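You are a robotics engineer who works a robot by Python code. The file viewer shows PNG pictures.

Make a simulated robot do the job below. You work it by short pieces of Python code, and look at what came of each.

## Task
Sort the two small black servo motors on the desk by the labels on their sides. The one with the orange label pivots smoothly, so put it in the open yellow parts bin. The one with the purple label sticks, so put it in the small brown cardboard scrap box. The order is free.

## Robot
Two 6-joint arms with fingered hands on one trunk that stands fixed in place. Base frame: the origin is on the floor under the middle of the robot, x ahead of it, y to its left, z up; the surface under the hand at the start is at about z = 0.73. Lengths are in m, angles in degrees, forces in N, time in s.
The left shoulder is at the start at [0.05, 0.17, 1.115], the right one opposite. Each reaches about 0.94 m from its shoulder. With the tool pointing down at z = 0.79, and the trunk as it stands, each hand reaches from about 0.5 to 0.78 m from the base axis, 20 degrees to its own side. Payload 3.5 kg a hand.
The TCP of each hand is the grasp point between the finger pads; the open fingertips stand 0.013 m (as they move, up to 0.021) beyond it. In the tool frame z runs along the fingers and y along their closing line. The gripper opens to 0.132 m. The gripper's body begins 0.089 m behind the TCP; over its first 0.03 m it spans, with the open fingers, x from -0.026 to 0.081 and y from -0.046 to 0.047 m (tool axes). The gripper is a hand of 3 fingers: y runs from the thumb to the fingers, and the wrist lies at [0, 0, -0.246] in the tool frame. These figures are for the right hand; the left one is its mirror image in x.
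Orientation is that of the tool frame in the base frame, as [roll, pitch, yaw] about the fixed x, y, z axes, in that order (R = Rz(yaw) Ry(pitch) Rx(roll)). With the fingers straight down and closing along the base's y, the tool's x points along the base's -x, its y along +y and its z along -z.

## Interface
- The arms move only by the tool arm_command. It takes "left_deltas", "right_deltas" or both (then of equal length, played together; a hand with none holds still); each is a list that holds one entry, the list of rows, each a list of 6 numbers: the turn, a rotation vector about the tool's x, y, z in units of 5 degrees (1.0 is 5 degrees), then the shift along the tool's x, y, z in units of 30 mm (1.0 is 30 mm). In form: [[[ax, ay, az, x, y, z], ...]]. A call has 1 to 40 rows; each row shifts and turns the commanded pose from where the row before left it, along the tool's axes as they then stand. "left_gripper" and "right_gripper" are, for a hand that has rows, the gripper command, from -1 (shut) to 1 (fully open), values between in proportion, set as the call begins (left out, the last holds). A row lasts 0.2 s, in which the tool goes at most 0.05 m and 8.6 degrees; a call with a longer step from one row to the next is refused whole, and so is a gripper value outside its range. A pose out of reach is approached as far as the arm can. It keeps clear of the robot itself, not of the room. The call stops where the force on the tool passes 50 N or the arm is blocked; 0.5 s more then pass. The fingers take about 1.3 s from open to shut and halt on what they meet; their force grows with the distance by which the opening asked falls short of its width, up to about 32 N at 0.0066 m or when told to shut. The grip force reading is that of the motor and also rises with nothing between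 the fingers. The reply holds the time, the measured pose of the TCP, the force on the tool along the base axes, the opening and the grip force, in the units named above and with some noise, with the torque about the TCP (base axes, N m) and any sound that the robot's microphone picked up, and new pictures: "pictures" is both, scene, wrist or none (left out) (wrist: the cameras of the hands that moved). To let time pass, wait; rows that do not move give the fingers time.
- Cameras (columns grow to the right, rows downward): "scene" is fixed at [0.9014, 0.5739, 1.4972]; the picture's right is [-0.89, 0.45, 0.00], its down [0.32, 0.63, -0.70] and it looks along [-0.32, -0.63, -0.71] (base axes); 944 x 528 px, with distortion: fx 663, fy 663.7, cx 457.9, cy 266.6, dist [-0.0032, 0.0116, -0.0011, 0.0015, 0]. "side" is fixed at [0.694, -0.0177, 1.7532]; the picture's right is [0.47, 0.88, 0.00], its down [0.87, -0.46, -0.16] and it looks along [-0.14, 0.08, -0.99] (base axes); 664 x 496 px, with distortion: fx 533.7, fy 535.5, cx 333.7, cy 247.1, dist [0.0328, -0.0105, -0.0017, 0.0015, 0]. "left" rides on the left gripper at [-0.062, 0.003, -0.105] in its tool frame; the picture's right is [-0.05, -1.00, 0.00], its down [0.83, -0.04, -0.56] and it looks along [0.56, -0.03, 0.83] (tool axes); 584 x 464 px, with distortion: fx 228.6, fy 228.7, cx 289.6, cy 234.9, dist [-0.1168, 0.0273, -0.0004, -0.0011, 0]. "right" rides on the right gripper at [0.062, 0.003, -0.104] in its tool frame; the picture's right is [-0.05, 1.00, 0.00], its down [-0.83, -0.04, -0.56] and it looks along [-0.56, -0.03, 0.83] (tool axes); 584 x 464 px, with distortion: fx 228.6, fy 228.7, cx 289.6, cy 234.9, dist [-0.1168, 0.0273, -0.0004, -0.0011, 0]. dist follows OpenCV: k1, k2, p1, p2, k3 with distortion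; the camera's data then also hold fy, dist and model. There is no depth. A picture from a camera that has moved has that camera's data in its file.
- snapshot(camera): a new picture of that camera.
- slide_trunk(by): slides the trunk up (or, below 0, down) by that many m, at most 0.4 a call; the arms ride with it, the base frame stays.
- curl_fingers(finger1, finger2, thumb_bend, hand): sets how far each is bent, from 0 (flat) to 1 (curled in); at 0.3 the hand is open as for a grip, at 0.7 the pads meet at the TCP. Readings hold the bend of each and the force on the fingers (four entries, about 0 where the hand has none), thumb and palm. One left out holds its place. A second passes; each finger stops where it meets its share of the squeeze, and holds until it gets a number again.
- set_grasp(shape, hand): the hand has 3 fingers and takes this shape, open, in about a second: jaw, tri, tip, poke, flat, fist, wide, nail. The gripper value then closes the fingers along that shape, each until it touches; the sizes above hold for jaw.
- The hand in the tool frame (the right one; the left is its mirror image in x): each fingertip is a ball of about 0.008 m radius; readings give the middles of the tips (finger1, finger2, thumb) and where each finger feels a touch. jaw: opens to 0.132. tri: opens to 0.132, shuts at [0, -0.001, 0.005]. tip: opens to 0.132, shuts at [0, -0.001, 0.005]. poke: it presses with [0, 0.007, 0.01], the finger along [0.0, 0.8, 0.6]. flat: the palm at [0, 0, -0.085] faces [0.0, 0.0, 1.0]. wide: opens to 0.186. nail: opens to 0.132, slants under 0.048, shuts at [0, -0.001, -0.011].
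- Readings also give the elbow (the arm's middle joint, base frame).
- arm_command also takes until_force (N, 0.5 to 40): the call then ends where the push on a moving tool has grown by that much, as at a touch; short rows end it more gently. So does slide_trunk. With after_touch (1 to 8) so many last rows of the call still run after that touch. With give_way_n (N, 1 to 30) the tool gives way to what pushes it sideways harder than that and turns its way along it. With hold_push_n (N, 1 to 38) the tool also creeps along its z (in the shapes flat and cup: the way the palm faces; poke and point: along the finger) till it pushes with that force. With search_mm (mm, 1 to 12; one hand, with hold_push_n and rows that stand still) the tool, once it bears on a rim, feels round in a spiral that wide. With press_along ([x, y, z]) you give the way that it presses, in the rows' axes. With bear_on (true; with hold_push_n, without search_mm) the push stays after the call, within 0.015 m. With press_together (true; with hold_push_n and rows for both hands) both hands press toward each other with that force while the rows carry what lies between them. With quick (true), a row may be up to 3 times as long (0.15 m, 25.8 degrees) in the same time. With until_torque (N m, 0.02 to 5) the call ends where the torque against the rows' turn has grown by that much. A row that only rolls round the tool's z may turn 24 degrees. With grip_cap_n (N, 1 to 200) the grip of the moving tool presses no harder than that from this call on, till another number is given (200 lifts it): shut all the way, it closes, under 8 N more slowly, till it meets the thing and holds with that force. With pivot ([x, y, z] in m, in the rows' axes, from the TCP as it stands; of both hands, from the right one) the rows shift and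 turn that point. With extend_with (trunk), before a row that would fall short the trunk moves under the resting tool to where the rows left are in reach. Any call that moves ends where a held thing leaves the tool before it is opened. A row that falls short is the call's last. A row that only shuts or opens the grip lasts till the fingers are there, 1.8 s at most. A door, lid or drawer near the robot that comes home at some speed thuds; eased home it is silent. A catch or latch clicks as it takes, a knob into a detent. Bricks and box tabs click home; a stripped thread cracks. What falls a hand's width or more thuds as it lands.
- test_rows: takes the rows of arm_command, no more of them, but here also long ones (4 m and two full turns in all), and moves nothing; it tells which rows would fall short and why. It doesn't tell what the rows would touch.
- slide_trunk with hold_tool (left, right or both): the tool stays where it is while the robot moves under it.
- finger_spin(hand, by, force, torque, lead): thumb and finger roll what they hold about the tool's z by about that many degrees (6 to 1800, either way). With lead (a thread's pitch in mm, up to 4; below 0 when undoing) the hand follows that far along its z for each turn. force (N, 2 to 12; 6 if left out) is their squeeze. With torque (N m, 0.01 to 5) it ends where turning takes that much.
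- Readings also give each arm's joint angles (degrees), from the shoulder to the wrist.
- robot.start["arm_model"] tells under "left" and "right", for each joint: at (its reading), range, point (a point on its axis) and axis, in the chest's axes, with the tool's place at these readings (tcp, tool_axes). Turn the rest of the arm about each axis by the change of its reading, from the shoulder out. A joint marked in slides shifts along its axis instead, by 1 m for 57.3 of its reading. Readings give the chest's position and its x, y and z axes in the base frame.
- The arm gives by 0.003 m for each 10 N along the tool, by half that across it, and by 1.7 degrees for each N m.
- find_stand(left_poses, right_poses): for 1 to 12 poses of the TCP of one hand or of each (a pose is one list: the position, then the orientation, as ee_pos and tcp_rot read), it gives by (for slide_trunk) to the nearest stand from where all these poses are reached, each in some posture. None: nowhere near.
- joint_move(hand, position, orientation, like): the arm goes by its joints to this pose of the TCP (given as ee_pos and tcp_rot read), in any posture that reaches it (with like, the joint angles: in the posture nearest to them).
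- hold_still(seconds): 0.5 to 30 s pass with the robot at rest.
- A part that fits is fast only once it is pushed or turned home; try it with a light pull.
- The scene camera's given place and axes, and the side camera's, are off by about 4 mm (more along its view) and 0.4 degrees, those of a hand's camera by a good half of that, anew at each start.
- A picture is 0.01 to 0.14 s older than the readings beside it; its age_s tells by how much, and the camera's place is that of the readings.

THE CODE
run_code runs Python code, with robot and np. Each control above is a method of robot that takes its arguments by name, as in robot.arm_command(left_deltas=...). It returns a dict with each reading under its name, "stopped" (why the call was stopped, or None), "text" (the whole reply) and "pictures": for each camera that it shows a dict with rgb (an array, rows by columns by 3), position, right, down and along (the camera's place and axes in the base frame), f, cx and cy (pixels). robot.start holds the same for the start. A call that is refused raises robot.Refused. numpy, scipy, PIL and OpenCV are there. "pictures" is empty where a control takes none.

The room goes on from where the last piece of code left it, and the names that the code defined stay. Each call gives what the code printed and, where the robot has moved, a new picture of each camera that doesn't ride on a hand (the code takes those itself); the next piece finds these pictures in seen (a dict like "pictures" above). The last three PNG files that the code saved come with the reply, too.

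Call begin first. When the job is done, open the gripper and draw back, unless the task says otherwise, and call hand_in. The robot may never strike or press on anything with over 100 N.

Request:
begin()

```text
The code runs in /workdir/runs/start0.
t: 0.0
left_ee_pos: [0.5925, 0.3153, 1.055]
left_tcp_rot: [-179.9, 0.0, -180.0]
left_contact_force: [0.1, 0.1, -0.3]
left_torque: [-0.04, -0.02, 0.01]
left_finger_gap: 0.132
left_gripper_force: 0.1
left_shape: jaw
left_bend: [0.3, 0.3, 0.3]
left_finger forces: [0.0, 0.0, 0.0, 0.0, 0.0, 0.0]
left_fingertips: [[-0.012, 0.0747, 0.0048], [0.0123, 0.0743, 0.0055], [-0.0006, -0.0752, 0.0037]]
left_joint angles: [15.0, 108.6, 0.0, 9.8, 0.0, -108.6, 75.0]
left_elbow: [0.5007, 0.2885, 1.2718]
right_ee_pos: [0.5985, -0.1811, 1.0539]
right_tcp_rot: [-180.0, -0.1, -180.0]
right_contact_force: [0.4, -0.7, -0.8]
right_torque: [0.01, 0.0, -0.03]
right_finger_gap: 0.1322
right_gripper_force: 0.0
right_shape: jaw
right_bend: [0.3, 0.3, 0.3]
right_finger forces: [0.1, 0.1, 0.0, 0.0, 0.0, 0.0]
right_fingertips: [[0.0121, 0.074, 0.0046], [-0.0116, 0.0741, 0.0052], [0.0007, -0.0745, 0.0033]]
right_joint angles: [1.2, 108.8, 0.0, 9.1, 0.0, -108.8, -91.2]
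right_elbow: [0.5041, -0.1803, 1.2696]
trunk travel left (down, up): [-0.6, 0.11]
chest position: [0.0003, 0.0004, 1.1144]
chest axes: [[1.0, 0.0, -0.001], [0.0, 1.0, -0.0002], [0.001, 0.0002, 1.0]]
at 0 s; pictures: scene, side
```

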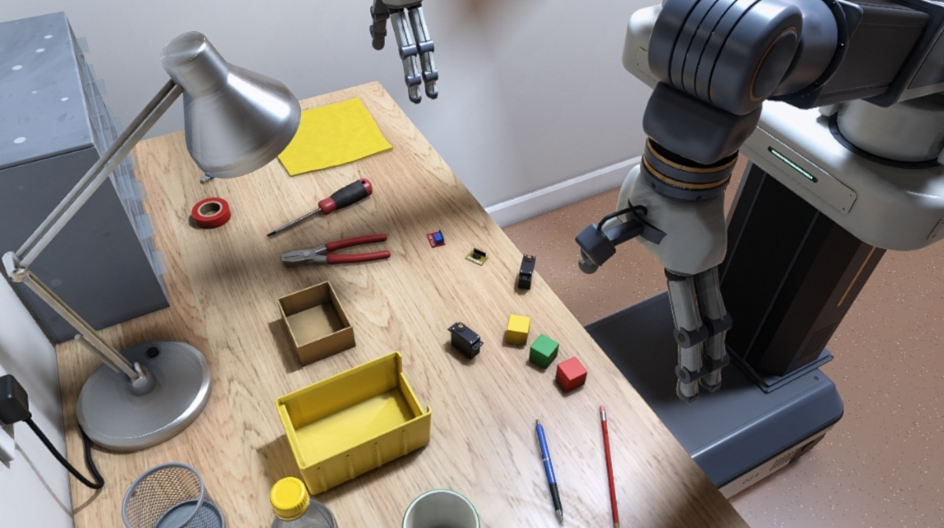

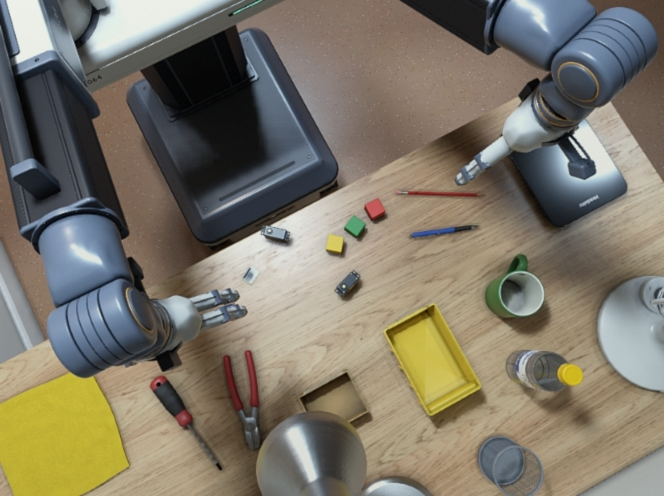

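```python
from PIL import Image
import cv2, json
print(robot.start.keys())
print(robot.start['arm_model'])
P=robot.start['pictures']
for k,v in P.items():
    print(k,{a:b for a,b in v.items() if a!='rgb'})
def crop(rgb,box,s,name):
    im=Image.fromarray(rgb).crop(box); im=im.resize((im.width*s,im.height*s),Image.LANCZOS); im.save(name)
crop(P['scene']['rgb'],(410,215,610,405),5,'a.png')
crop(P['side']['rgb'],(230,185,410,315),6,'b.png')
r=robot.snapshot(camera='right')
print(r['text'])
Image.fromarray(r['pictures']['right']['rgb']).resize((1168,928),Image.LANCZOS).save('c.png')
```

```text
dict_keys(['stopped', 'text', 't', 'left_ee_pos', 'left_tcp_rot', 'left_contact_force', 'left_torque', 'left_finger_gap', 'left_gripper_force', 'left_shape', 'left_bend', 'left_finger forces', 'left_fingertips', 'left_joint angles', 'left_elbow', 'right_ee_pos', 'right_tcp_rot', 'right_contact_force', 'right_torque', 'right_finger_gap', 'right_gripper_force', 'right_shape', 'right_bend', 'right_finger forces', 'right_fingertips', 'right_joint angles', 'right_elbow', 'trunk travel left (down, up)', 'chest position', 'chest axes', 'pictures', 'arm_model'])
{'left': {'at': [15.0, 108.62, 0.0, 9.78, -0.02, -108.59, 74.97], 'range': [[-107.0, 107.0], [38.0, 138.0], [0.0, 0.0], [0.0, 16.0], [-164.0, 164.0], [-115.0, 115.0], [-172.0, 172.0]], 'point': [[0.049, 0.1698, -0.1292], [0.0489, 0.1698, 0.0008], [0.3234, 0.2434, 0.0969], [0.4979, 0.2902, 0.158], [0.4979, 0.2902, 0.158], [0.5894, 0.3147, 0.19], [0.5895, 0.3147, 0.125]], 'axis': [[-0.001, -0.0002, 1.0], [0.2588, -0.9659, 0.0001], [0.0, 0.0, 0.0], [0.9151, 0.2452, 0.3202], [-0.9151, -0.2452, -0.3202], [0.2589, -0.9659, -0.0002], [-0.0014, -0.0005, 1.0]], 'slides': [False, False, False, True, False, False, False], 'tcp': [0.5897, 0.3148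, -0.0564], 'tool_axes': [[-1.0, 0.0004, -0.0014], [0.0004, 1.0, 0.0005], [0.0014, 0.0005, -1.0]]}, 'right': {'at': [1.2, 108.78, 0.0, 9.1, 0.0, -108.78, -91.2], 'range': [[-107.0, 107.0], [38.0, 138.0], [0.0, 0.0], [0.0, 16.0], [-164.0, 164.0], [-115.0, 115.0], [-172.0, 172.0]], 'point': [[0.049, -0.1702, -0.1292], [0.0489, -0.1702, 0.0008], [0.3327, -0.1761, 0.0976], [0.502, -0.1797, 0.1554], [0.502, -0.1797, 0.1554], [0.5966, -0.1817, 0.1877], [0.5967, -0.1817, 0.1227]], 'axis': [[0.001, 0.0002, -1.0], [-0.0209, -0.9998, -0.0002], [0.0, 0.0, 0.0], [0.9462, -0.0198, 0.3229], [0.9462, -0.0198, 0.3229], [-0.0209, -0.9998, -0.0002], [0.001, 0.0002, -1.0]], 'slides': [False, False, False, True, False, False, False], 'tcp': [0.5969, -0.1816, -0.0587], 'tool_axes': [[-1.0, 0.0, -0.001], [0.0, 1.0, 0.0002], [0.001, 0.0002, -1.0]]}}
scene {'position': array([0.9014, 0.5739, 1.4972]), 'right': array([-0.8919,  0.4523,  0.    ]), 'down': array([ 0.3212,  0.6333, -0.7041]), 'along': array([-0.3184, -0.6279, -0.7101]), 'f': 663.0, 'cx': 457.9, 'cy': 266.6, 'fy': 663.7, 'dist': array([-0.0032,  0.0116, -0.0011,  0.0015,  0.    ]), 'model': 'radial', 'age_s': 0.09}
right {'position': array([ 0.5377, -0.1788,  1.1575]), 'right': array([5.270e-02, 9.986e-01, 2.000e-04]), 'down': array([ 0.8307, -0.044 ,  0.555 ]), 'along': array([ 0.5543, -0.0292, -0.8318]), 'f': 228.6, 'cx': 289.6, 'cy': 234.9, 'fy': 228.7, 'dist': array([-0.1168,  0.0273, -0.0004, -0.0011,  0.    ]), 'model': 'radial', 'age_s': 0.097}
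left {'position': array([0.6535, 0.3191, 1.1597]), 'right': array([ 5.280e-02, -9.986e-01,  1.000e-04]), 'down': array([-0.8291, -0.0438,  0.5573]), 'along': array([-0.5565, -0.0294, -0.8303]), 'f': 228.6, 'cx': 289.6, 'cy': 234.9, 'fy': 228.7, 'dist': array([-0.1168,  0.0273, -0.0004, -0.0011,  0.    ]), 'model': 'radial', 'age_s': 0.078}
side {'position': array([ 0.694 , -0.0177,  1.7532]), 'right': array([0.4705, 0.8824, 0.    ]), 'down': array([ 0.8707, -0.4642, -0.1625]), 'along': array([-0.1434,  0.0765, -0.9867]), 'f': 533.7, 'cx': 333.7, 'cy': 247.1, 'fy': 535.5, 'dist': array([ 0.0328, -0.0105, -0.0017,  0.0015,  0.    ]), 'model': 'radial', 'age_s': 0.092}
taken
at 0 s; pictures: a.png, b.png, c.png
```

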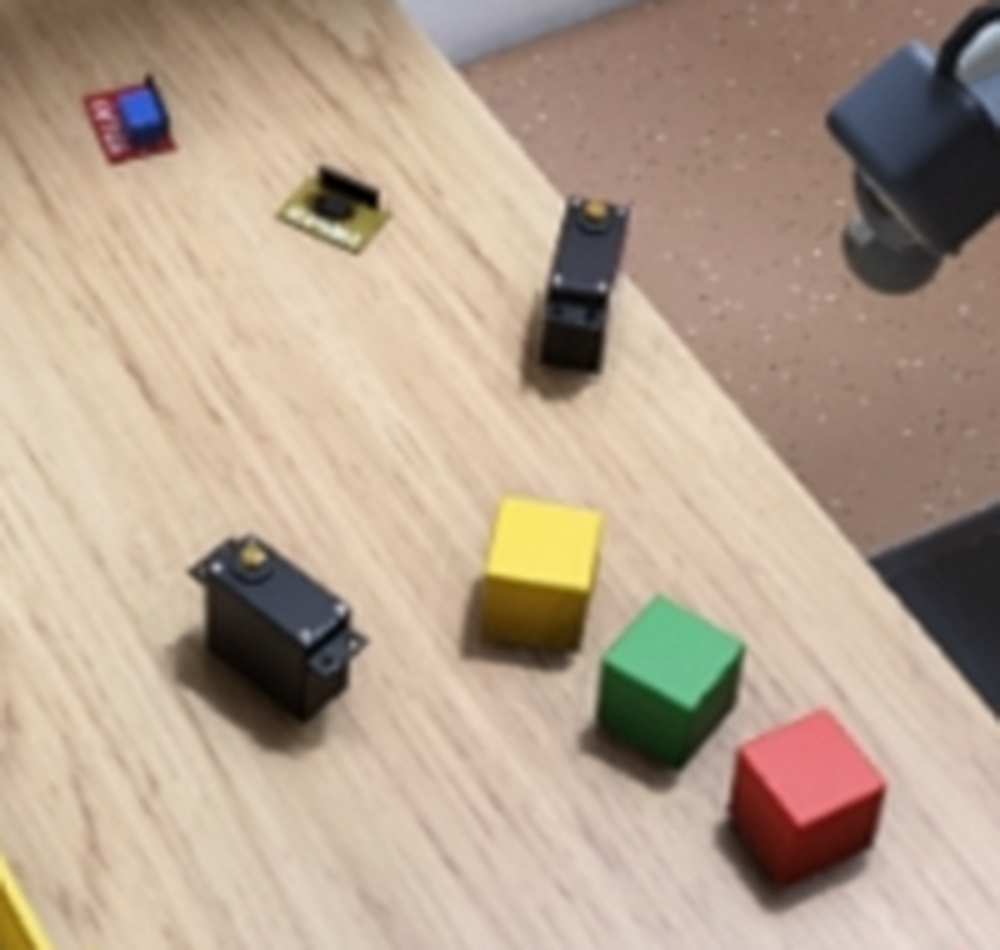

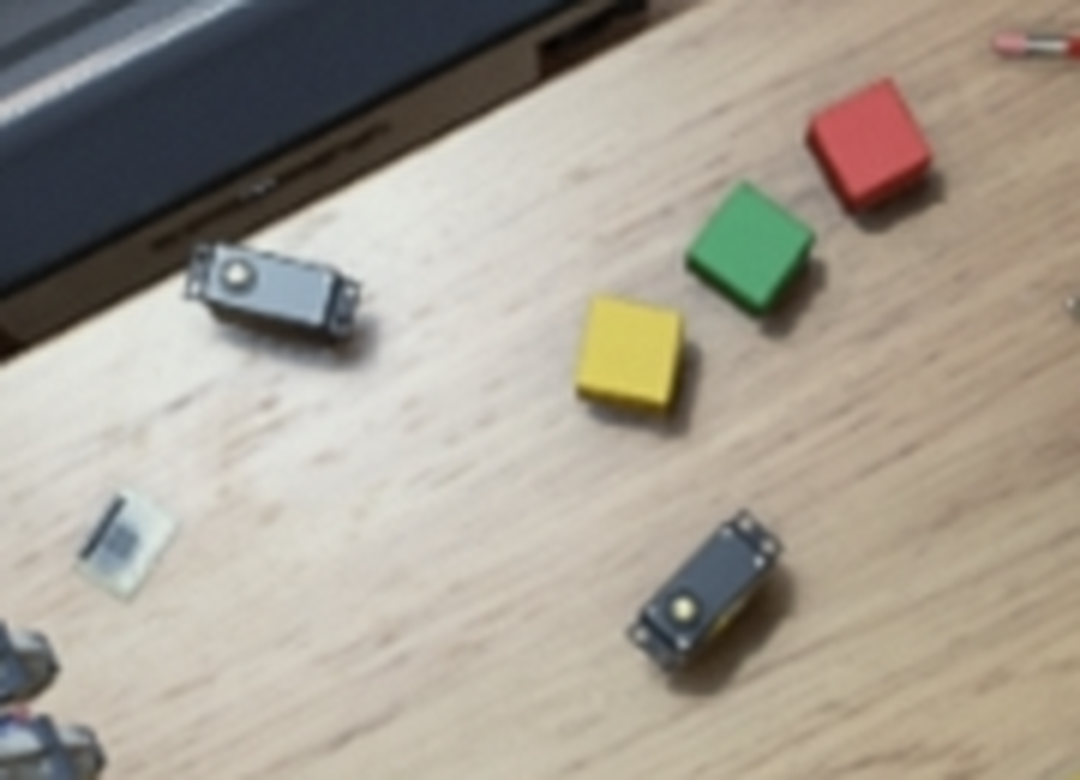

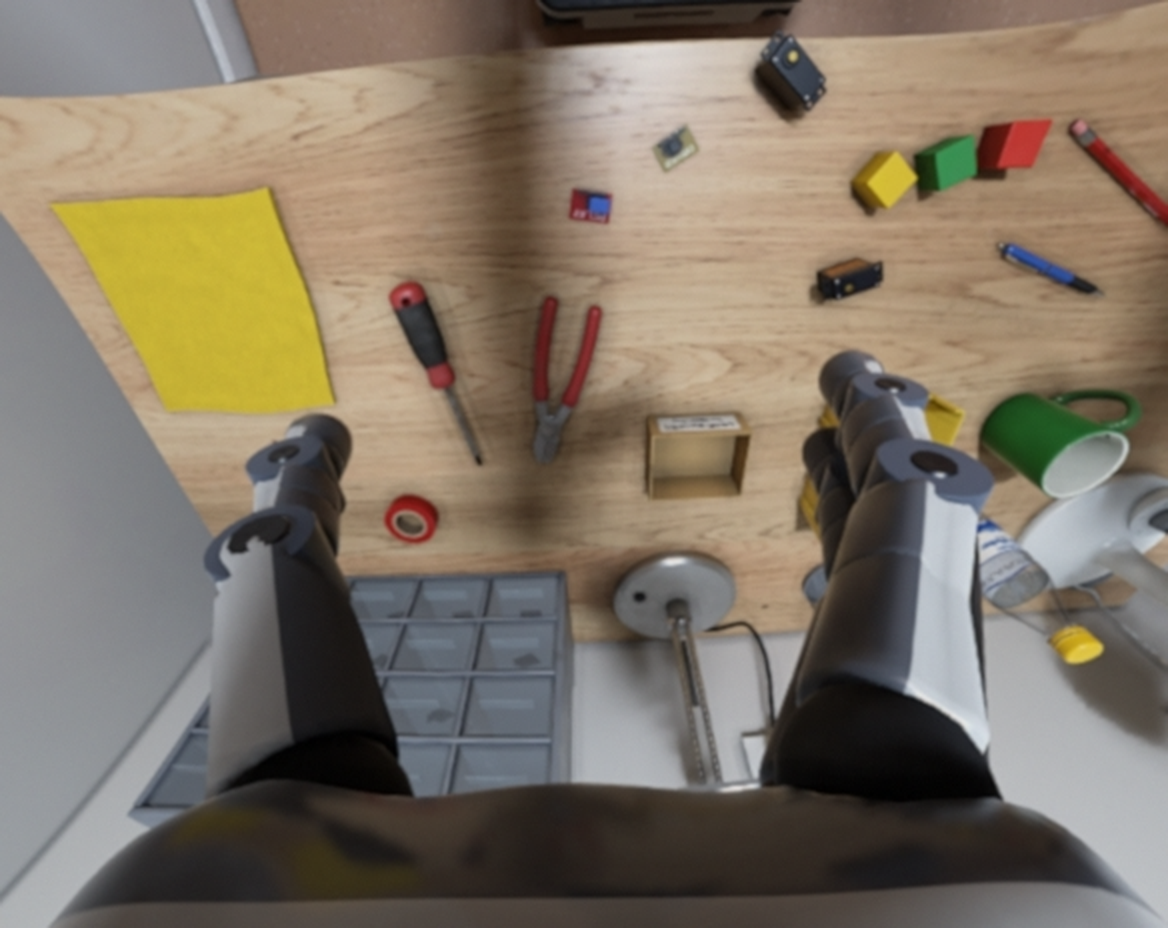

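```python
from scipy.spatial.transform import Rotation as Rot
def Kd(c):
    return np.array([[c['f'],0,c['cx']],[0,c.get('fy',c['f']),c['cy']],[0,0,1]]),np.array(c['dist'],float)
def ray(c,u,v):
    K,d=Kd(c)
    p=cv2.undistortPointsIter(np.array([[[u,v]]],float),K,d,None,None,(cv2.TERM_CRITERIA_COUNT|cv2.TERM_CRITERIA_EPS,100,1e-9))[0,0]
    r=p[0]*np.array(c['right'])+p[1]*np.array(c['down'])+np.array(c['along'])
    return np.array(c['position']),r/np.linalg.norm(r)
def onz(c,u,v,z):
    o,r=ray(c,u,v); return o+r*(z-o[2])/r[2]
def tri(*obs):
    A=np.zeros((3,3));b=np.zeros(3);rs=[]
    for c,u,v in obs:
        o,r=ray(c,u,v);M=np.eye(3)-np.outer(r,r);A+=M;b+=M@o;rs.append((o,M))
    p=np.linalg.solve(A,b)
    return p.round(4),[round(float(np.linalg.norm(M@(p-o))),4) for o,M in rs]
def proj(c,p):
    K,d=Kd(c);R=np.array([c['right'],c['down'],c['along']])
    q=(np.atleast_2d(p)-c['position'])@R.T
    return cv2.projectPoints(q,np.zeros(3),np.zeros(3),K,d)[0][:,0]
R0=r['pictures']['right']
L0=robot.snapshot(camera='left')['pictures']['left']
S0=P['scene'];D0=P['side']
crop(R0['rgb'],(360,0,540,170),6,'a.png')
Image.fromarray(L0['rgb']).resize((1168,928),Image.LANCZOS).save('b.png')
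# shafts
print('A shaft',tri((S0,410+253/5,215+555/5),(D0,230+682/6,185+609/6),(R0,849/2,288/2)))
print('B shaft',tri((S0,410+596/5,215+211/5),(D0,230+236/6,185+273/6),(R0,793/2,56/2)))
print('yellow cube top',tri((S0,410+543/5,215+541/5),(D0,230+631/6,185+350/6)))
print('green cube top',tri((S0,410+673/5,215+652/5),(D0,230+750/6,185+246/6)))
print('red cube top',tri((S0,410+810/5,215+766/5),(D0,230+870/6,185+142/6)))
print('pcb',tri((S0,410+335/5,215+212/5),(D0,230+125/6,185+545/6),(R0,676/2,149/2)))
```

```text
A shaft (array([0.6248, 0.0412, 0.7737]), [0.0021, 0.0012, 0.0026])
B shaft (array([ 0.4682, -0.0324,  0.776 ]), [0.0015, 0.0009, 0.0016])
yellow cube top (array([0.545, 0.065, 0.761]), [0.0002, 0.0002])
green cube top (array([0.5324, 0.1144, 0.7584]), [0.0004, 0.0004])
red cube top (array([0.5204, 0.1643, 0.7582]), [0.0008, 0.0008])
pcb (array([ 0.521 , -0.1033,  0.7369]), [0.0019, 0.0016, 0.0025])
at 0 s; pictures: a.png, b.png
```

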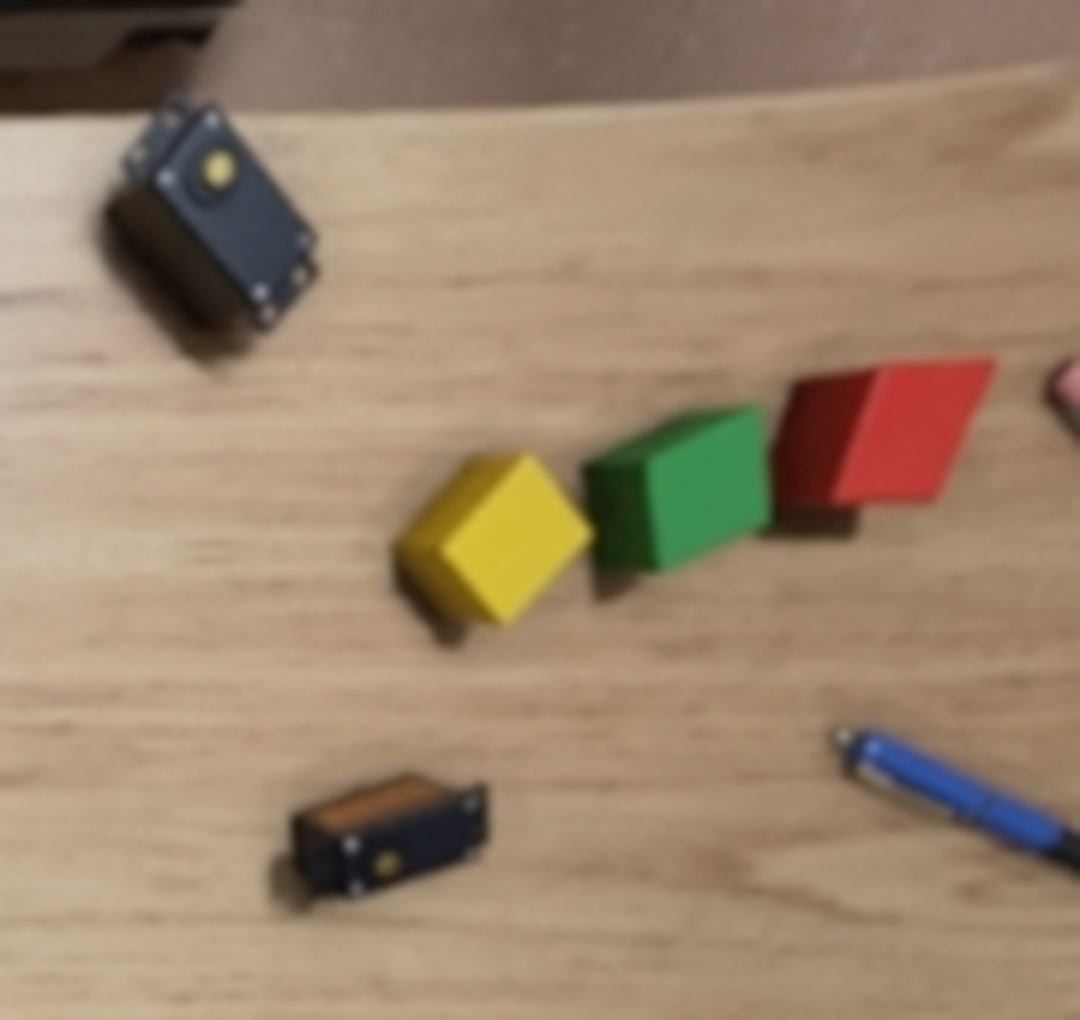

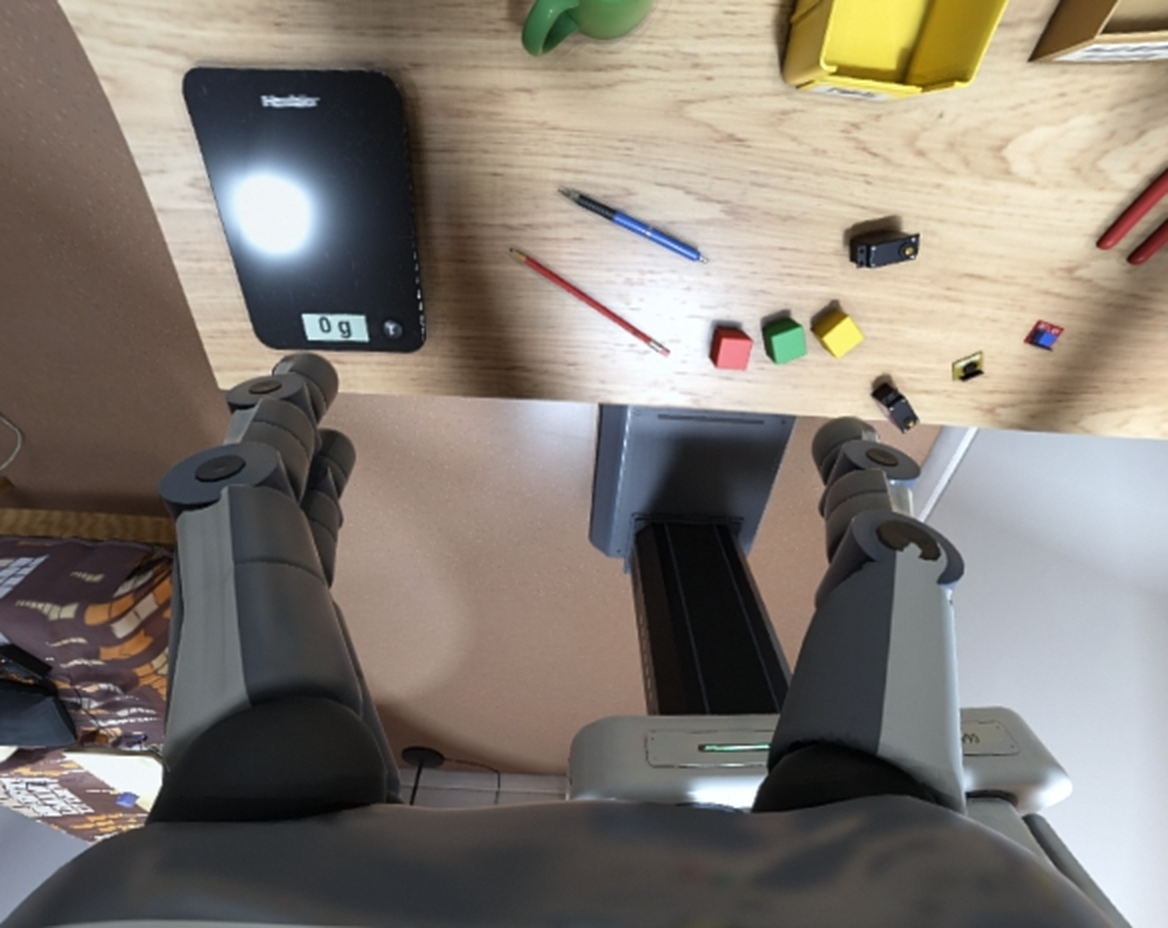

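```python
crop(S0['rgb'],(260,265,450,505),4,'a.png')
crop(D0['rgb'],(240,290,500,496),4,'b.png')
crop(S0['rgb'],(120,10,330,200),5,'c.png')
```

```text
at 0 s; pictures: a.png, b.png, c.png
```

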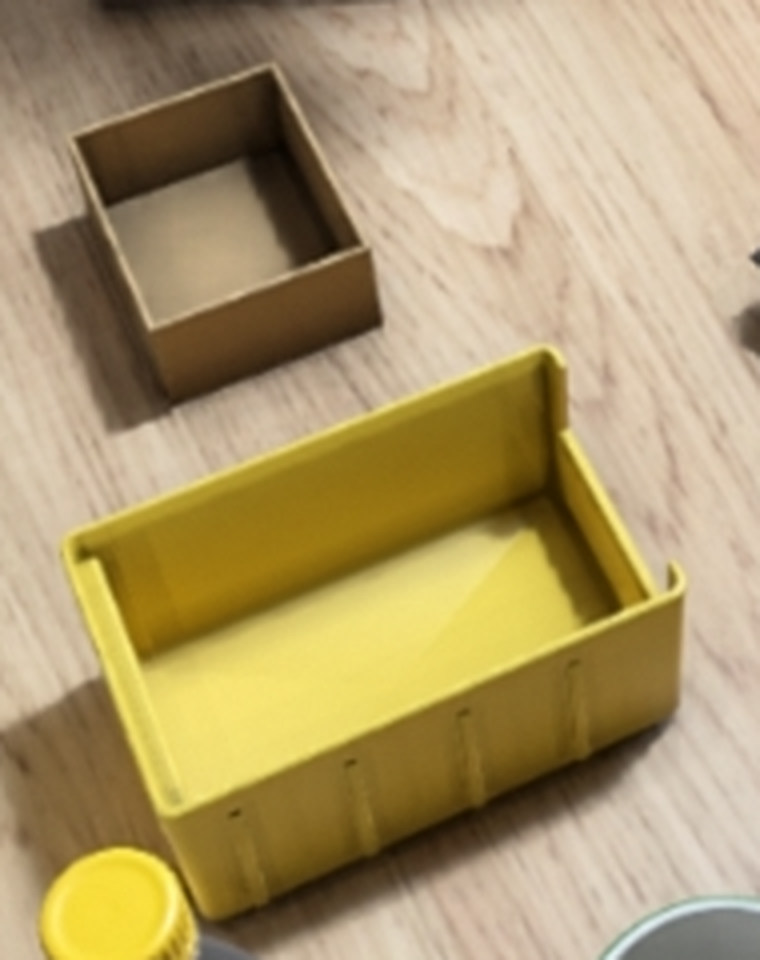

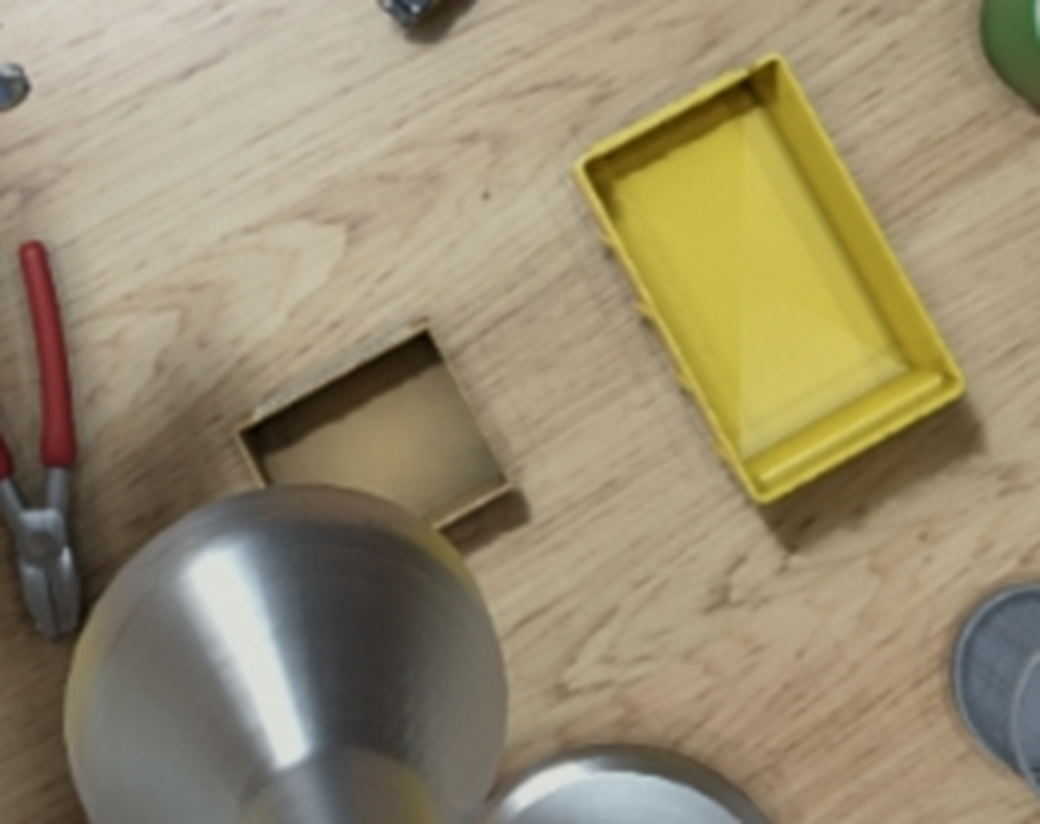

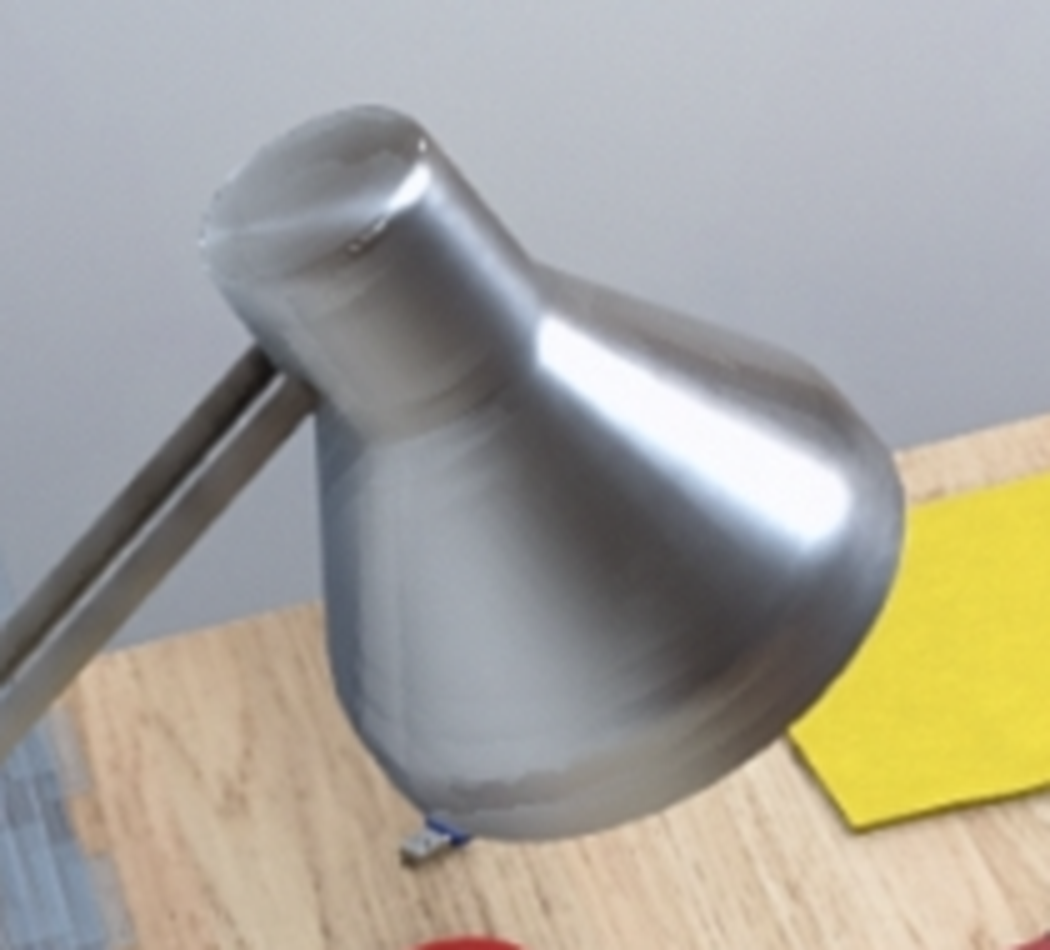

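```python
sa=lambda u,v:(S0,260+u/4-.375,265+v/4-.375)
sb=lambda u,v:(D0,240+u/4-.375,290+v/4-.375)
print('box near-right',tri(sa(274,65),sb(238,432)))
print('box near-left',tri(sa(366,248),sb(426,325)))
print('box far-left',tri(sa(152,328),sb(511,486)))
print('box far-right',onz(*sa(72,137),0.78))
print('box bottom',onz(*sa(381,321),0.73),onz(*sa(172,401),0.73))
print('bin near-right',tri(sa(553,350),sb(578,165)))
print('bin near-left',tri(sa(682,588),sb(776,57)))
print('bin far-left',tri(sa(170,815),sb(962,390)))
print('bin far-right',tri(sa(68,543),sb(762,502)))
# lamp fit
from scipy.optimize import least_squares
sc=np.array([(120+u/5,10+v/5) for u,v in [(322,500),(335,690),(380,770),(450,828),(540,842),(650,820),(790,735),(865,640),(903,520),(885,440),(810,365),(650,300),(540,262),(480,195),(420,120),(360,105),(260,155),(205,235),(235,310)]])
sd=np.array([(240+u/4,290+v/4) for u,v in [(85,815),(66,710),(85,630),(140,550),(220,500),(300,484),(390,502),(460,560),(500,640),(508,720),(490,800)]])
def lamp_pts(x):
    c=x[:3];a=np.array([x[3],x[4],1.]);a/=np.linalg.norm(a)
    e1=np.cross(a,[0,1,0]);e1/=np.linalg.norm(e1);e2=np.cross(a,e1)
    t=np.linspace(0,2*np.pi,90)
    C=np.outer(np.cos(t),e1)+np.outer(np.sin(t),e2)
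    return np.vstack([c+x[5]*C,c+a*0.015+x[5]*.97*C,c+a*x[6]+x[7]*C])
def res(x):
    pts=lamp_pts(x);o=[]
    for cam,q in((S0,sc[[0,1,2,3,4,5,6,7,8,9,10,11,12]]),(D0,sd)):
        h=cv2.convexHull(proj(cam,pts).astype(np.float32))
        o+=[cv2.pointPolygonTest(h,(float(u),float(v)),True) for u,v in q]
    return o
print(tri((S0,243,130),(D0,311,466)))
x0=np.r_[tri((S0,243,130),(D0,311,466))[0],.3,0,.07,.08,.03]
f=least_squares(res,x0,diff_step=1e-3,x_scale=[.01,.01,.01,.1,.1,.01,.01,.01]);print(f.x.round(3),np.round(f.fun,1))
LP=lamp_pts(f.x);print(LP.min(0),LP.max(0),LP[LP[:,0].argmin()],LP[LP[:,2].argmin()])
print('lamp top',onz(S0,183,48,1.25))
```

```text
box near-right (array([ 0.7632, -0.1235,  0.7766]), [0.0025, 0.0025])
box near-left (array([ 0.7624, -0.0284,  0.7717]), [0.0027, 0.0027])
box far-left (array([ 0.8409, -0.0279,  0.772 ]), [0.0026, 0.0026])
box far-right [ 0.84373829 -0.11993805  0.78      ]
box bottom [ 0.76433897 -0.02912351  0.73      ] [ 0.84346002 -0.0289665   0.73      ]
bin near-right (array([0.7299, 0.0639, 0.8012]), [0.0011, 0.0011])
bin near-left (array([0.7302, 0.1643, 0.8002]), [0.0014, 0.0014])
bin far-left (array([0.8922, 0.1644, 0.7972]), [0.0014, 0.0014])
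bin far-right (array([0.8921, 0.0645, 0.8003]), [0.0019, 0.0019])
(array([ 0.8241, -0.1174,  1.0638]), [0.0049, 0.0049])
[ 0.823 -0.116  1.061  0.345  0.029  0.069  0.071  0.037] [-0.7 -2.5 -0.8  0.3  0.1 -0.5  0.1  2.1  3.3  0.7 -0.7  0.9 -0.   1.9
  1.1 -0.1 -1.8 -2.5 -2.6 -2.1 -0.1  0.7  1.7  1.9]
[ 0.75724428 -0.18574038  1.0386229 ] [ 0.89140691 -0.0469649   1.14011664] [ 0.75724428 -0.11635264  1.08395009] [ 0.8880738  -0.10901731  1.0386229 ]
lamp top [0.87360725 0.04454539 1.25      ]
at 0 s; pictures: none, as the robot has not moved
```

```python
state={'r':robot.start}
def pose(h,r=None):
    r=r or state['r']
    return np.array(r[h+'_ee_pos'],float),Rot.from_euler('xyz',r[h+'_tcp_rot'],degrees=True)
DOWN=Rot.from_matrix(np.diag([-1.,1,-1]))
def ori(psi,th,flip=False):
    # fingers point down and, by th, toward heading psi
    R=Rot.from_euler('z',psi,degrees=True)*Rot.from_euler('y',-th,degrees=True)*DOWN
    return R*Rot.from_euler('z',180,degrees=True) if flip else R
def P6(p,R): return [float(x) for x in p]+[float(x) for x in R.as_euler('xyz',degrees=True)]
def rows_to(p0,R0_,wps,step=0.025,ang=6):
    rows=[]
    for p1,R1 in wps:
        p1=np.array(p1,float);rv=(R0_.inv()*R1).as_rotvec()
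        n=max(1,int(np.ceil(max(np.linalg.norm(p1-p0)/step,np.degrees(np.linalg.norm(rv))/ang))))
        Rc=R0_
        for i in range(n):
            d=Rc.inv().apply((p1-p0)/n)
            rows.append([float(x) for x in np.r_[np.degrees(rv/n)/5,d/0.03]])
            Rc=Rc*Rot.from_rotvec(rv/n)
        p0,R0_=p1,R1
    return rows
def show(h,r=None):
    r=r or state['r']
    print('t',r['t'],'stopped',r['stopped'],'|',{k[len(h)+1:]:r[k] for k in r if k.startswith(h+'_') and k[len(h)+1:] in('ee_pos','tcp_rot','contact_force','finger_gap','gripper_force','finger forces','joint angles')},'chest z',r['chest position'][2])
    if 'sound' in r['text'].lower(): print([l for l in r['text'].split('\n') if 'sound' in l.lower()])
def go(h,wps,step=0.025,ang=6,grip=None,**kw):
    rows=rows_to(*pose(h),wps,step,ang)
    for i in range(0,len(rows),40):
        a={h+'_deltas':[rows[i:i+40]]}
        if grip is not None:a[h+'_gripper']=grip
        r=robot.arm_command(**a,**kw);state['r']=r
        if r['stopped']:break
    show(h);return r
def test(h,wps,step=0.05,ang=8):
    r=robot.test_rows(**{h+'_deltas':[rows_to(*pose(h),wps,step,ang)]});print(r['text']);return r
def grip(h,gap,n=3,**kw):
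    v=-1 if gap<=0 else min(1,gap/0.132*2-1)
    r=robot.arm_command(**{h+'_deltas':[[[0]*6]*n],h+'_gripper':v},**kw);state['r']=r;show(h);return r
def snap(c): return robot.snapshot(camera=c)['pictures'][c]
s6=lambda u,v,z:onz(D0,230+u/6-.42,185+v/6-.42,z).round(4)
print('B screws',[s6(*q,0.768) for q in [(215,247),(203,297),(338,275),(325,326)]])
print('A screws',[s6(*q,0.768) for q in [(727,531),(760,561),(682,643),(648,612)]])
s5=lambda u,v,z:onz(S0,410+u/5-.4,215+v/5-.4,z).round(4)
print('B screws',[s5(*q,0.768) for q in [(578,201),(621,209),(557,279),(602,287)]])
print('A screws',[s5(*q,0.768) for q in [(216,568),(307,635),(341,609)]])
for name,p,R in [('B',(0.482,-0.018,0.763),ori(45,28)),('Bflip',(0.482,-0.018,0.763),ori(45,28,True)),('box',(0.803,-0.075,0.763),ori(0,28)),('boxflip',(0.803,-0.075,0.763),ori(0,28,True)),('A-75',(0.62,0.05,0.763),ori(-75,20)),('A105',(0.62,0.05,0.763),ori(105,20)),('bin',(0.81,0.114,0.763),ori(0,20))]:
    for h in('left','right'):
        try: print(name,h,robot.find_stand(**{h+'_poses':[P6(p,R)]})['text'])
        except Exception as e: print(name,h,e)
```

```text
B screws [array([ 0.4545, -0.0357,  0.768 ]), array([ 0.4669, -0.0462,  0.768 ]), array([ 0.4806, -0.0057,  0.768 ]), array([ 0.4931, -0.0167,  0.768 ])]
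A screws [array([0.6087, 0.0637, 0.768 ]), array([0.6216, 0.0683, 0.768 ]), array([0.6326, 0.0351, 0.768 ]), array([0.6192, 0.0303, 0.768 ])]
B screws [array([ 0.468 , -0.0462,  0.768 ]), array([ 0.4578, -0.037 ,  0.768 ]), array([ 0.4915, -0.0196,  0.768 ]), array([ 0.481 , -0.0104,  0.768 ])]
A screws [array([0.6365, 0.0355, 0.768 ]), array([0.6247, 0.0685, 0.768 ]), array([0.6119, 0.0646, 0.768 ])]
B left by: 0.0
B right by: 0.1
Bflip left by: 0.0
Bflip right by: 0.1
box left by: None
box right by: -0.1
boxflip left by: None
boxflip right by: -0.1
A-75 left by: -0.1
A-75 right by: -0.1
A105 left by: -0.1
A105 right by: -0.1
bin left by: None
bin right by: None
at 0 s; pictures: scene, side
```

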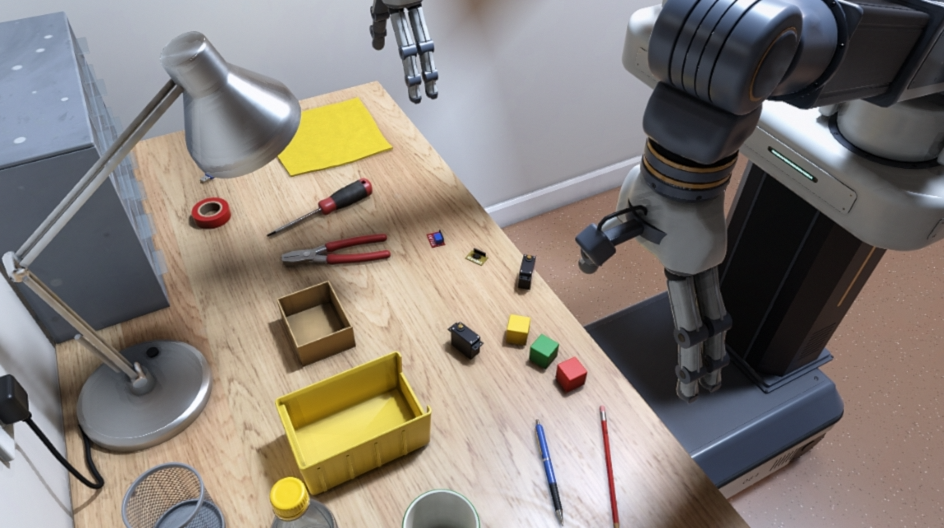

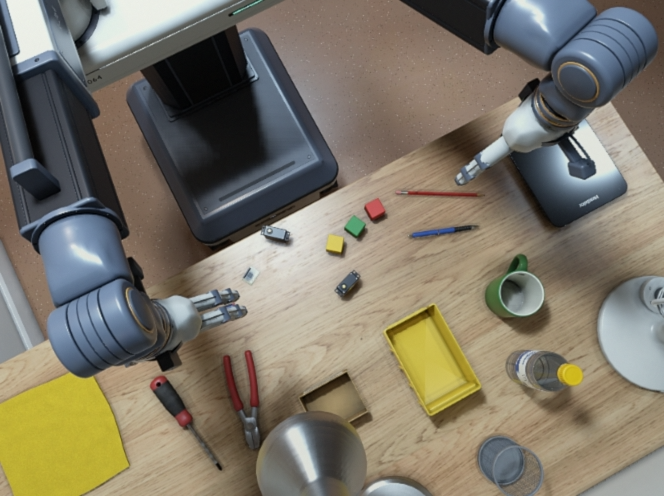

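```python
for x in (0.775,0.79,0.81):
  for th in (0,10,20,25,30):
    for psi in (0,):
        print(x,th,psi,robot.find_stand(left_poses=[P6((x,0.114,0.763),ori(psi,th))])['text'],end=' | ')
  print()
p,R=pose('left')
go('left',[(p,ori(40,0))],grip=0.024/0.066-1)
grip('left',0.024)
print(state['r']['left_fingertips'])
S1=snap('scene')
p,R=pose('left')
im=Image.fromarray(S1['rgb']).crop((560,200,800,440)).resize((1200,1200),Image.LANCZOS)
a=np.array(im)
for z in np.arange(-0.1,0.021,0.02):
    for y in np.arange(-0.06,0.061,0.02):
        u,v=proj(S1,p+R.apply([0,y,z]))[0]
        cv2.circle(a,(int((u+.5-560)*5),int((v+.5-200)*5)),3,(255,0,0) if abs(y)>1e-6 and abs(z)>1e-6 else (0,255,0),-1)
Image.fromarray(a).save('a.png')
```

```text
0.775 0 0 by: None | 0.775 10 0 by: None | 0.775 20 0 by: -0.1 | 0.775 25 0 by: -0.1 | 0.775 30 0 by: -0.1 | 
0.79 0 0 by: None | 0.79 10 0 by: None | 0.79 20 0 by: -0.1 | 0.79 25 0 by: -0.1 | 0.79 30 0 by: -0.1 | 
0.81 0 0 by: None | 0.81 10 0 by: None | 0.81 20 0 by: None | 0.81 25 0 by: -0.1 | 0.81 30 0 by: -0.1 | 
t 2.6 stopped None | {'ee_pos': [0.5907, 0.3139, 1.0575], 'tcp_rot': [179.7, -0.1, -140.1], 'contact_force': [1.0, 0.0, -0.6], 'finger_gap': 0.0209, 'gripper_force': 0.2, 'finger forces': [0.0, 0.0, 0.0, 0.0, 0.0, 0.0], 'joint angles': [14.9, 108.8, 0.0, 9.8, -0.2, -108.9, 114.9]} chest z 1.1143
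t 3.3 stopped None | {'ee_pos': [0.5908, 0.314, 1.0575], 'tcp_rot': [179.7, -0.1, -140.1], 'contact_force': [-0.3, -0.9, -0.5], 'finger_gap': 0.0227, 'gripper_force': 0.0, 'finger forces': [0.1, 0.0, 0.0, 0.0, 0.0, 0.1], 'joint angles': [14.9, 108.8, 0.0, 9.8, -0.2, -108.9, 114.9]} chest z 1.1143
[[-0.0122, 0.0197, 0.0056], [0.0114, 0.0203, 0.0066], [-0.0008, -0.0202, 0.0031]]
at 3 s; pictures: scene, side, a.png
```

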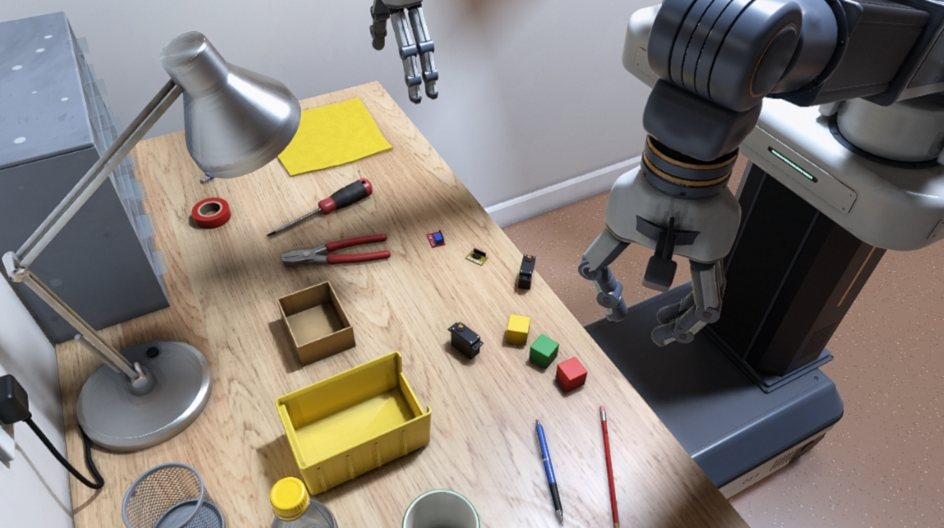

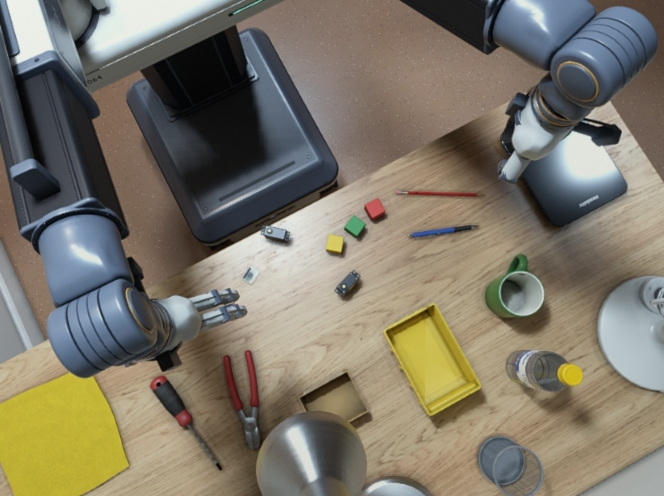

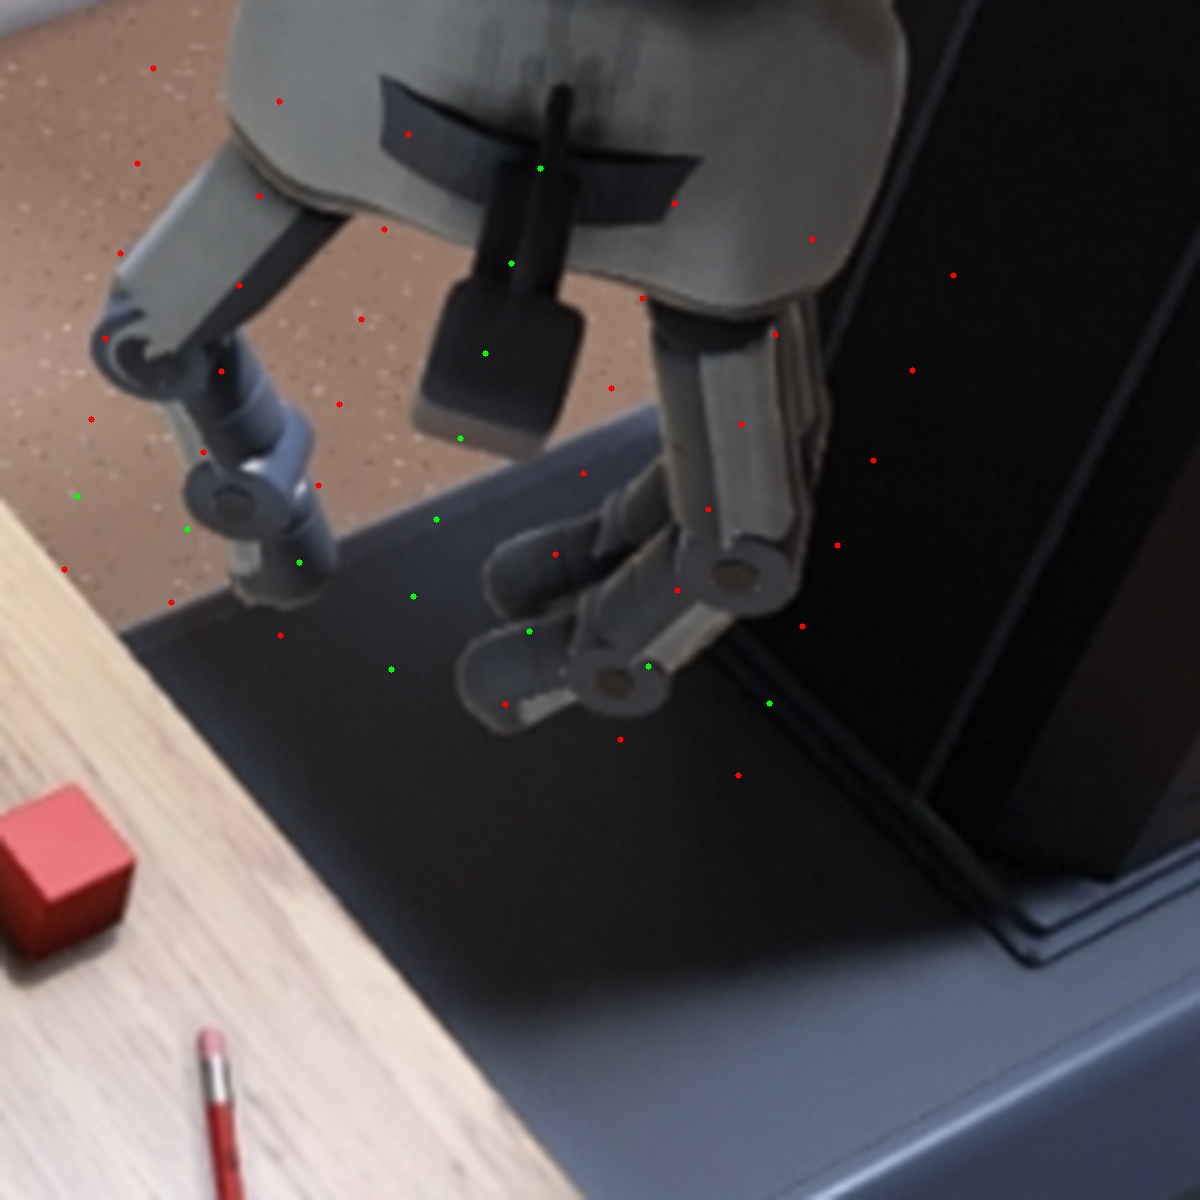

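```python
p,R=pose('left')
def ontool(c,u,v,x,p,R):
    o,r_=ray(c,u,v);o=R.inv().apply(o-p);r_=R.inv().apply(r_)
    return (o+r_*(x-o[0])/r_[0]).round(4)
f5=lambda u,v:(560+u/5-.5,200+v/5-.5)
print('thumb',[ontool(S1,*f5(*q),x,p,R) for q,x in [((140,357),-.011),((232,503),-.010),((283,565),0)]])
print('finger',[ontool(S1,*f5(*q),x,p,R) for q,x in [((736,574),-.023),((616,682),-.022),((510,675),-.012)]])
wp=[((0.47,0.02,0.90),ori(-40,0))]
t=test('right',wp)
```

```text
thumb [array([-0.011 , -0.0522, -0.0489]), array([-0.01  , -0.0326, -0.0203]), array([ 0.    , -0.0225,  0.0018])]
finger [array([-0.023 ,  0.0449, -0.0509]), array([-0.022 ,  0.0341, -0.0182]), array([-0.012 ,  0.0187, -0.0012])]
every row is in reach
right fingertips at the last pose, as now bent (base frame): [[0.508, 0.084, 0.896], [0.527, 0.069, 0.896], [0.422, -0.038, 0.897]]
at 3 s; pictures: scene, side
```

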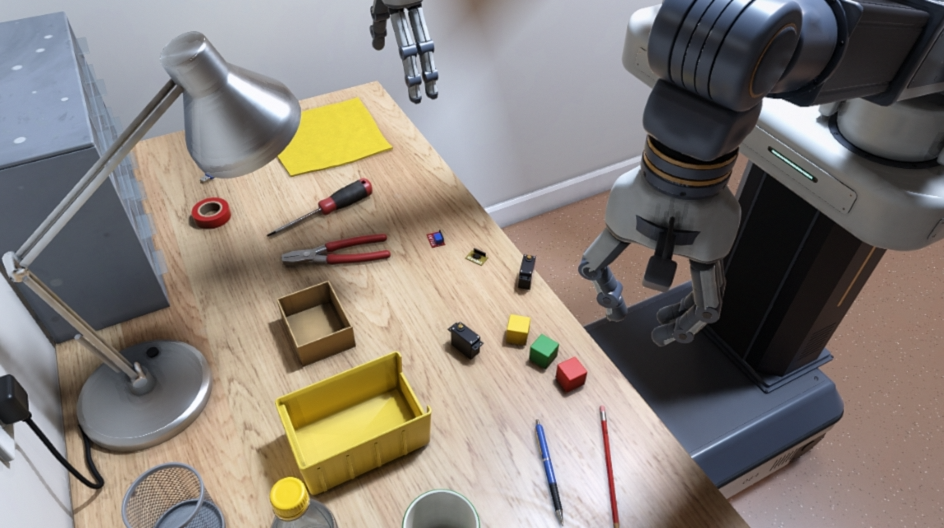

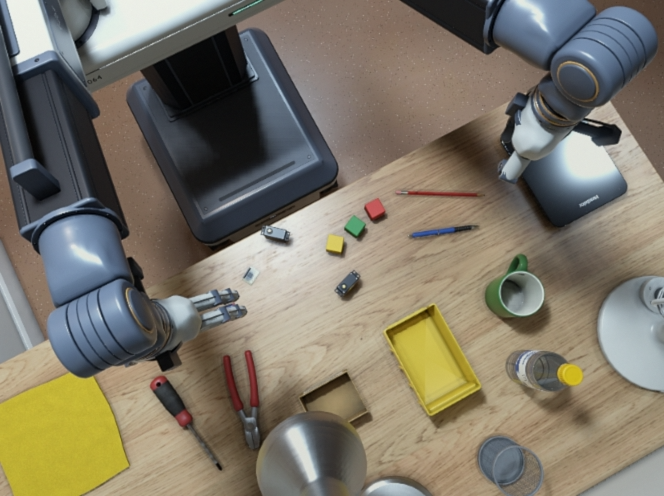

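```python
go('right',[((0.47,0.02,0.87),ori(-40,0))])
R1=snap('right')
Image.fromarray(R1['rgb']).resize((1168,928),Image.LANCZOS).save('a.png')
def zoom(c,p,w,s,name):
    u,v=proj(c,np.array(p,float))[0];u0,v0=int(u-w),int(v-w)
    crop(c['rgb'],(u0,v0,u0+2*w,v0+2*w),s,name);print(name,'origin',u0,v0,'scale',s)
    return lambda a,b:(c,u0+(a+.5)/s-.5,v0+(b+.5)/s-.5)
zB1=zoom(R1,(0.474,-0.026,0.755),45,10,'b.png')
zA1=zoom(R1,(0.622,0.05,0.755),45,10,'c.png')
```

```text
t 7.0 stopped None | {'ee_pos': [0.4699, 0.0186, 0.872], 'tcp_rot': [-179.9, 0.3, 140.2], 'contact_force': [0.1, 0.7, 0.1], 'finger_gap': 0.1322, 'gripper_force': 0.1, 'finger forces': [0.1, 0.0, 0.0, 0.0, 0.0, 0.0], 'joint angles': [-24.3, 90.5, 0.0, 2.3, -0.3, -90.4, -25.8]} chest z 1.1144
b.png origin 214 147 scale 10
c.png origin 349 192 scale 10
at 7 s; pictures: scene, side, a.png, b.png, c.png
```

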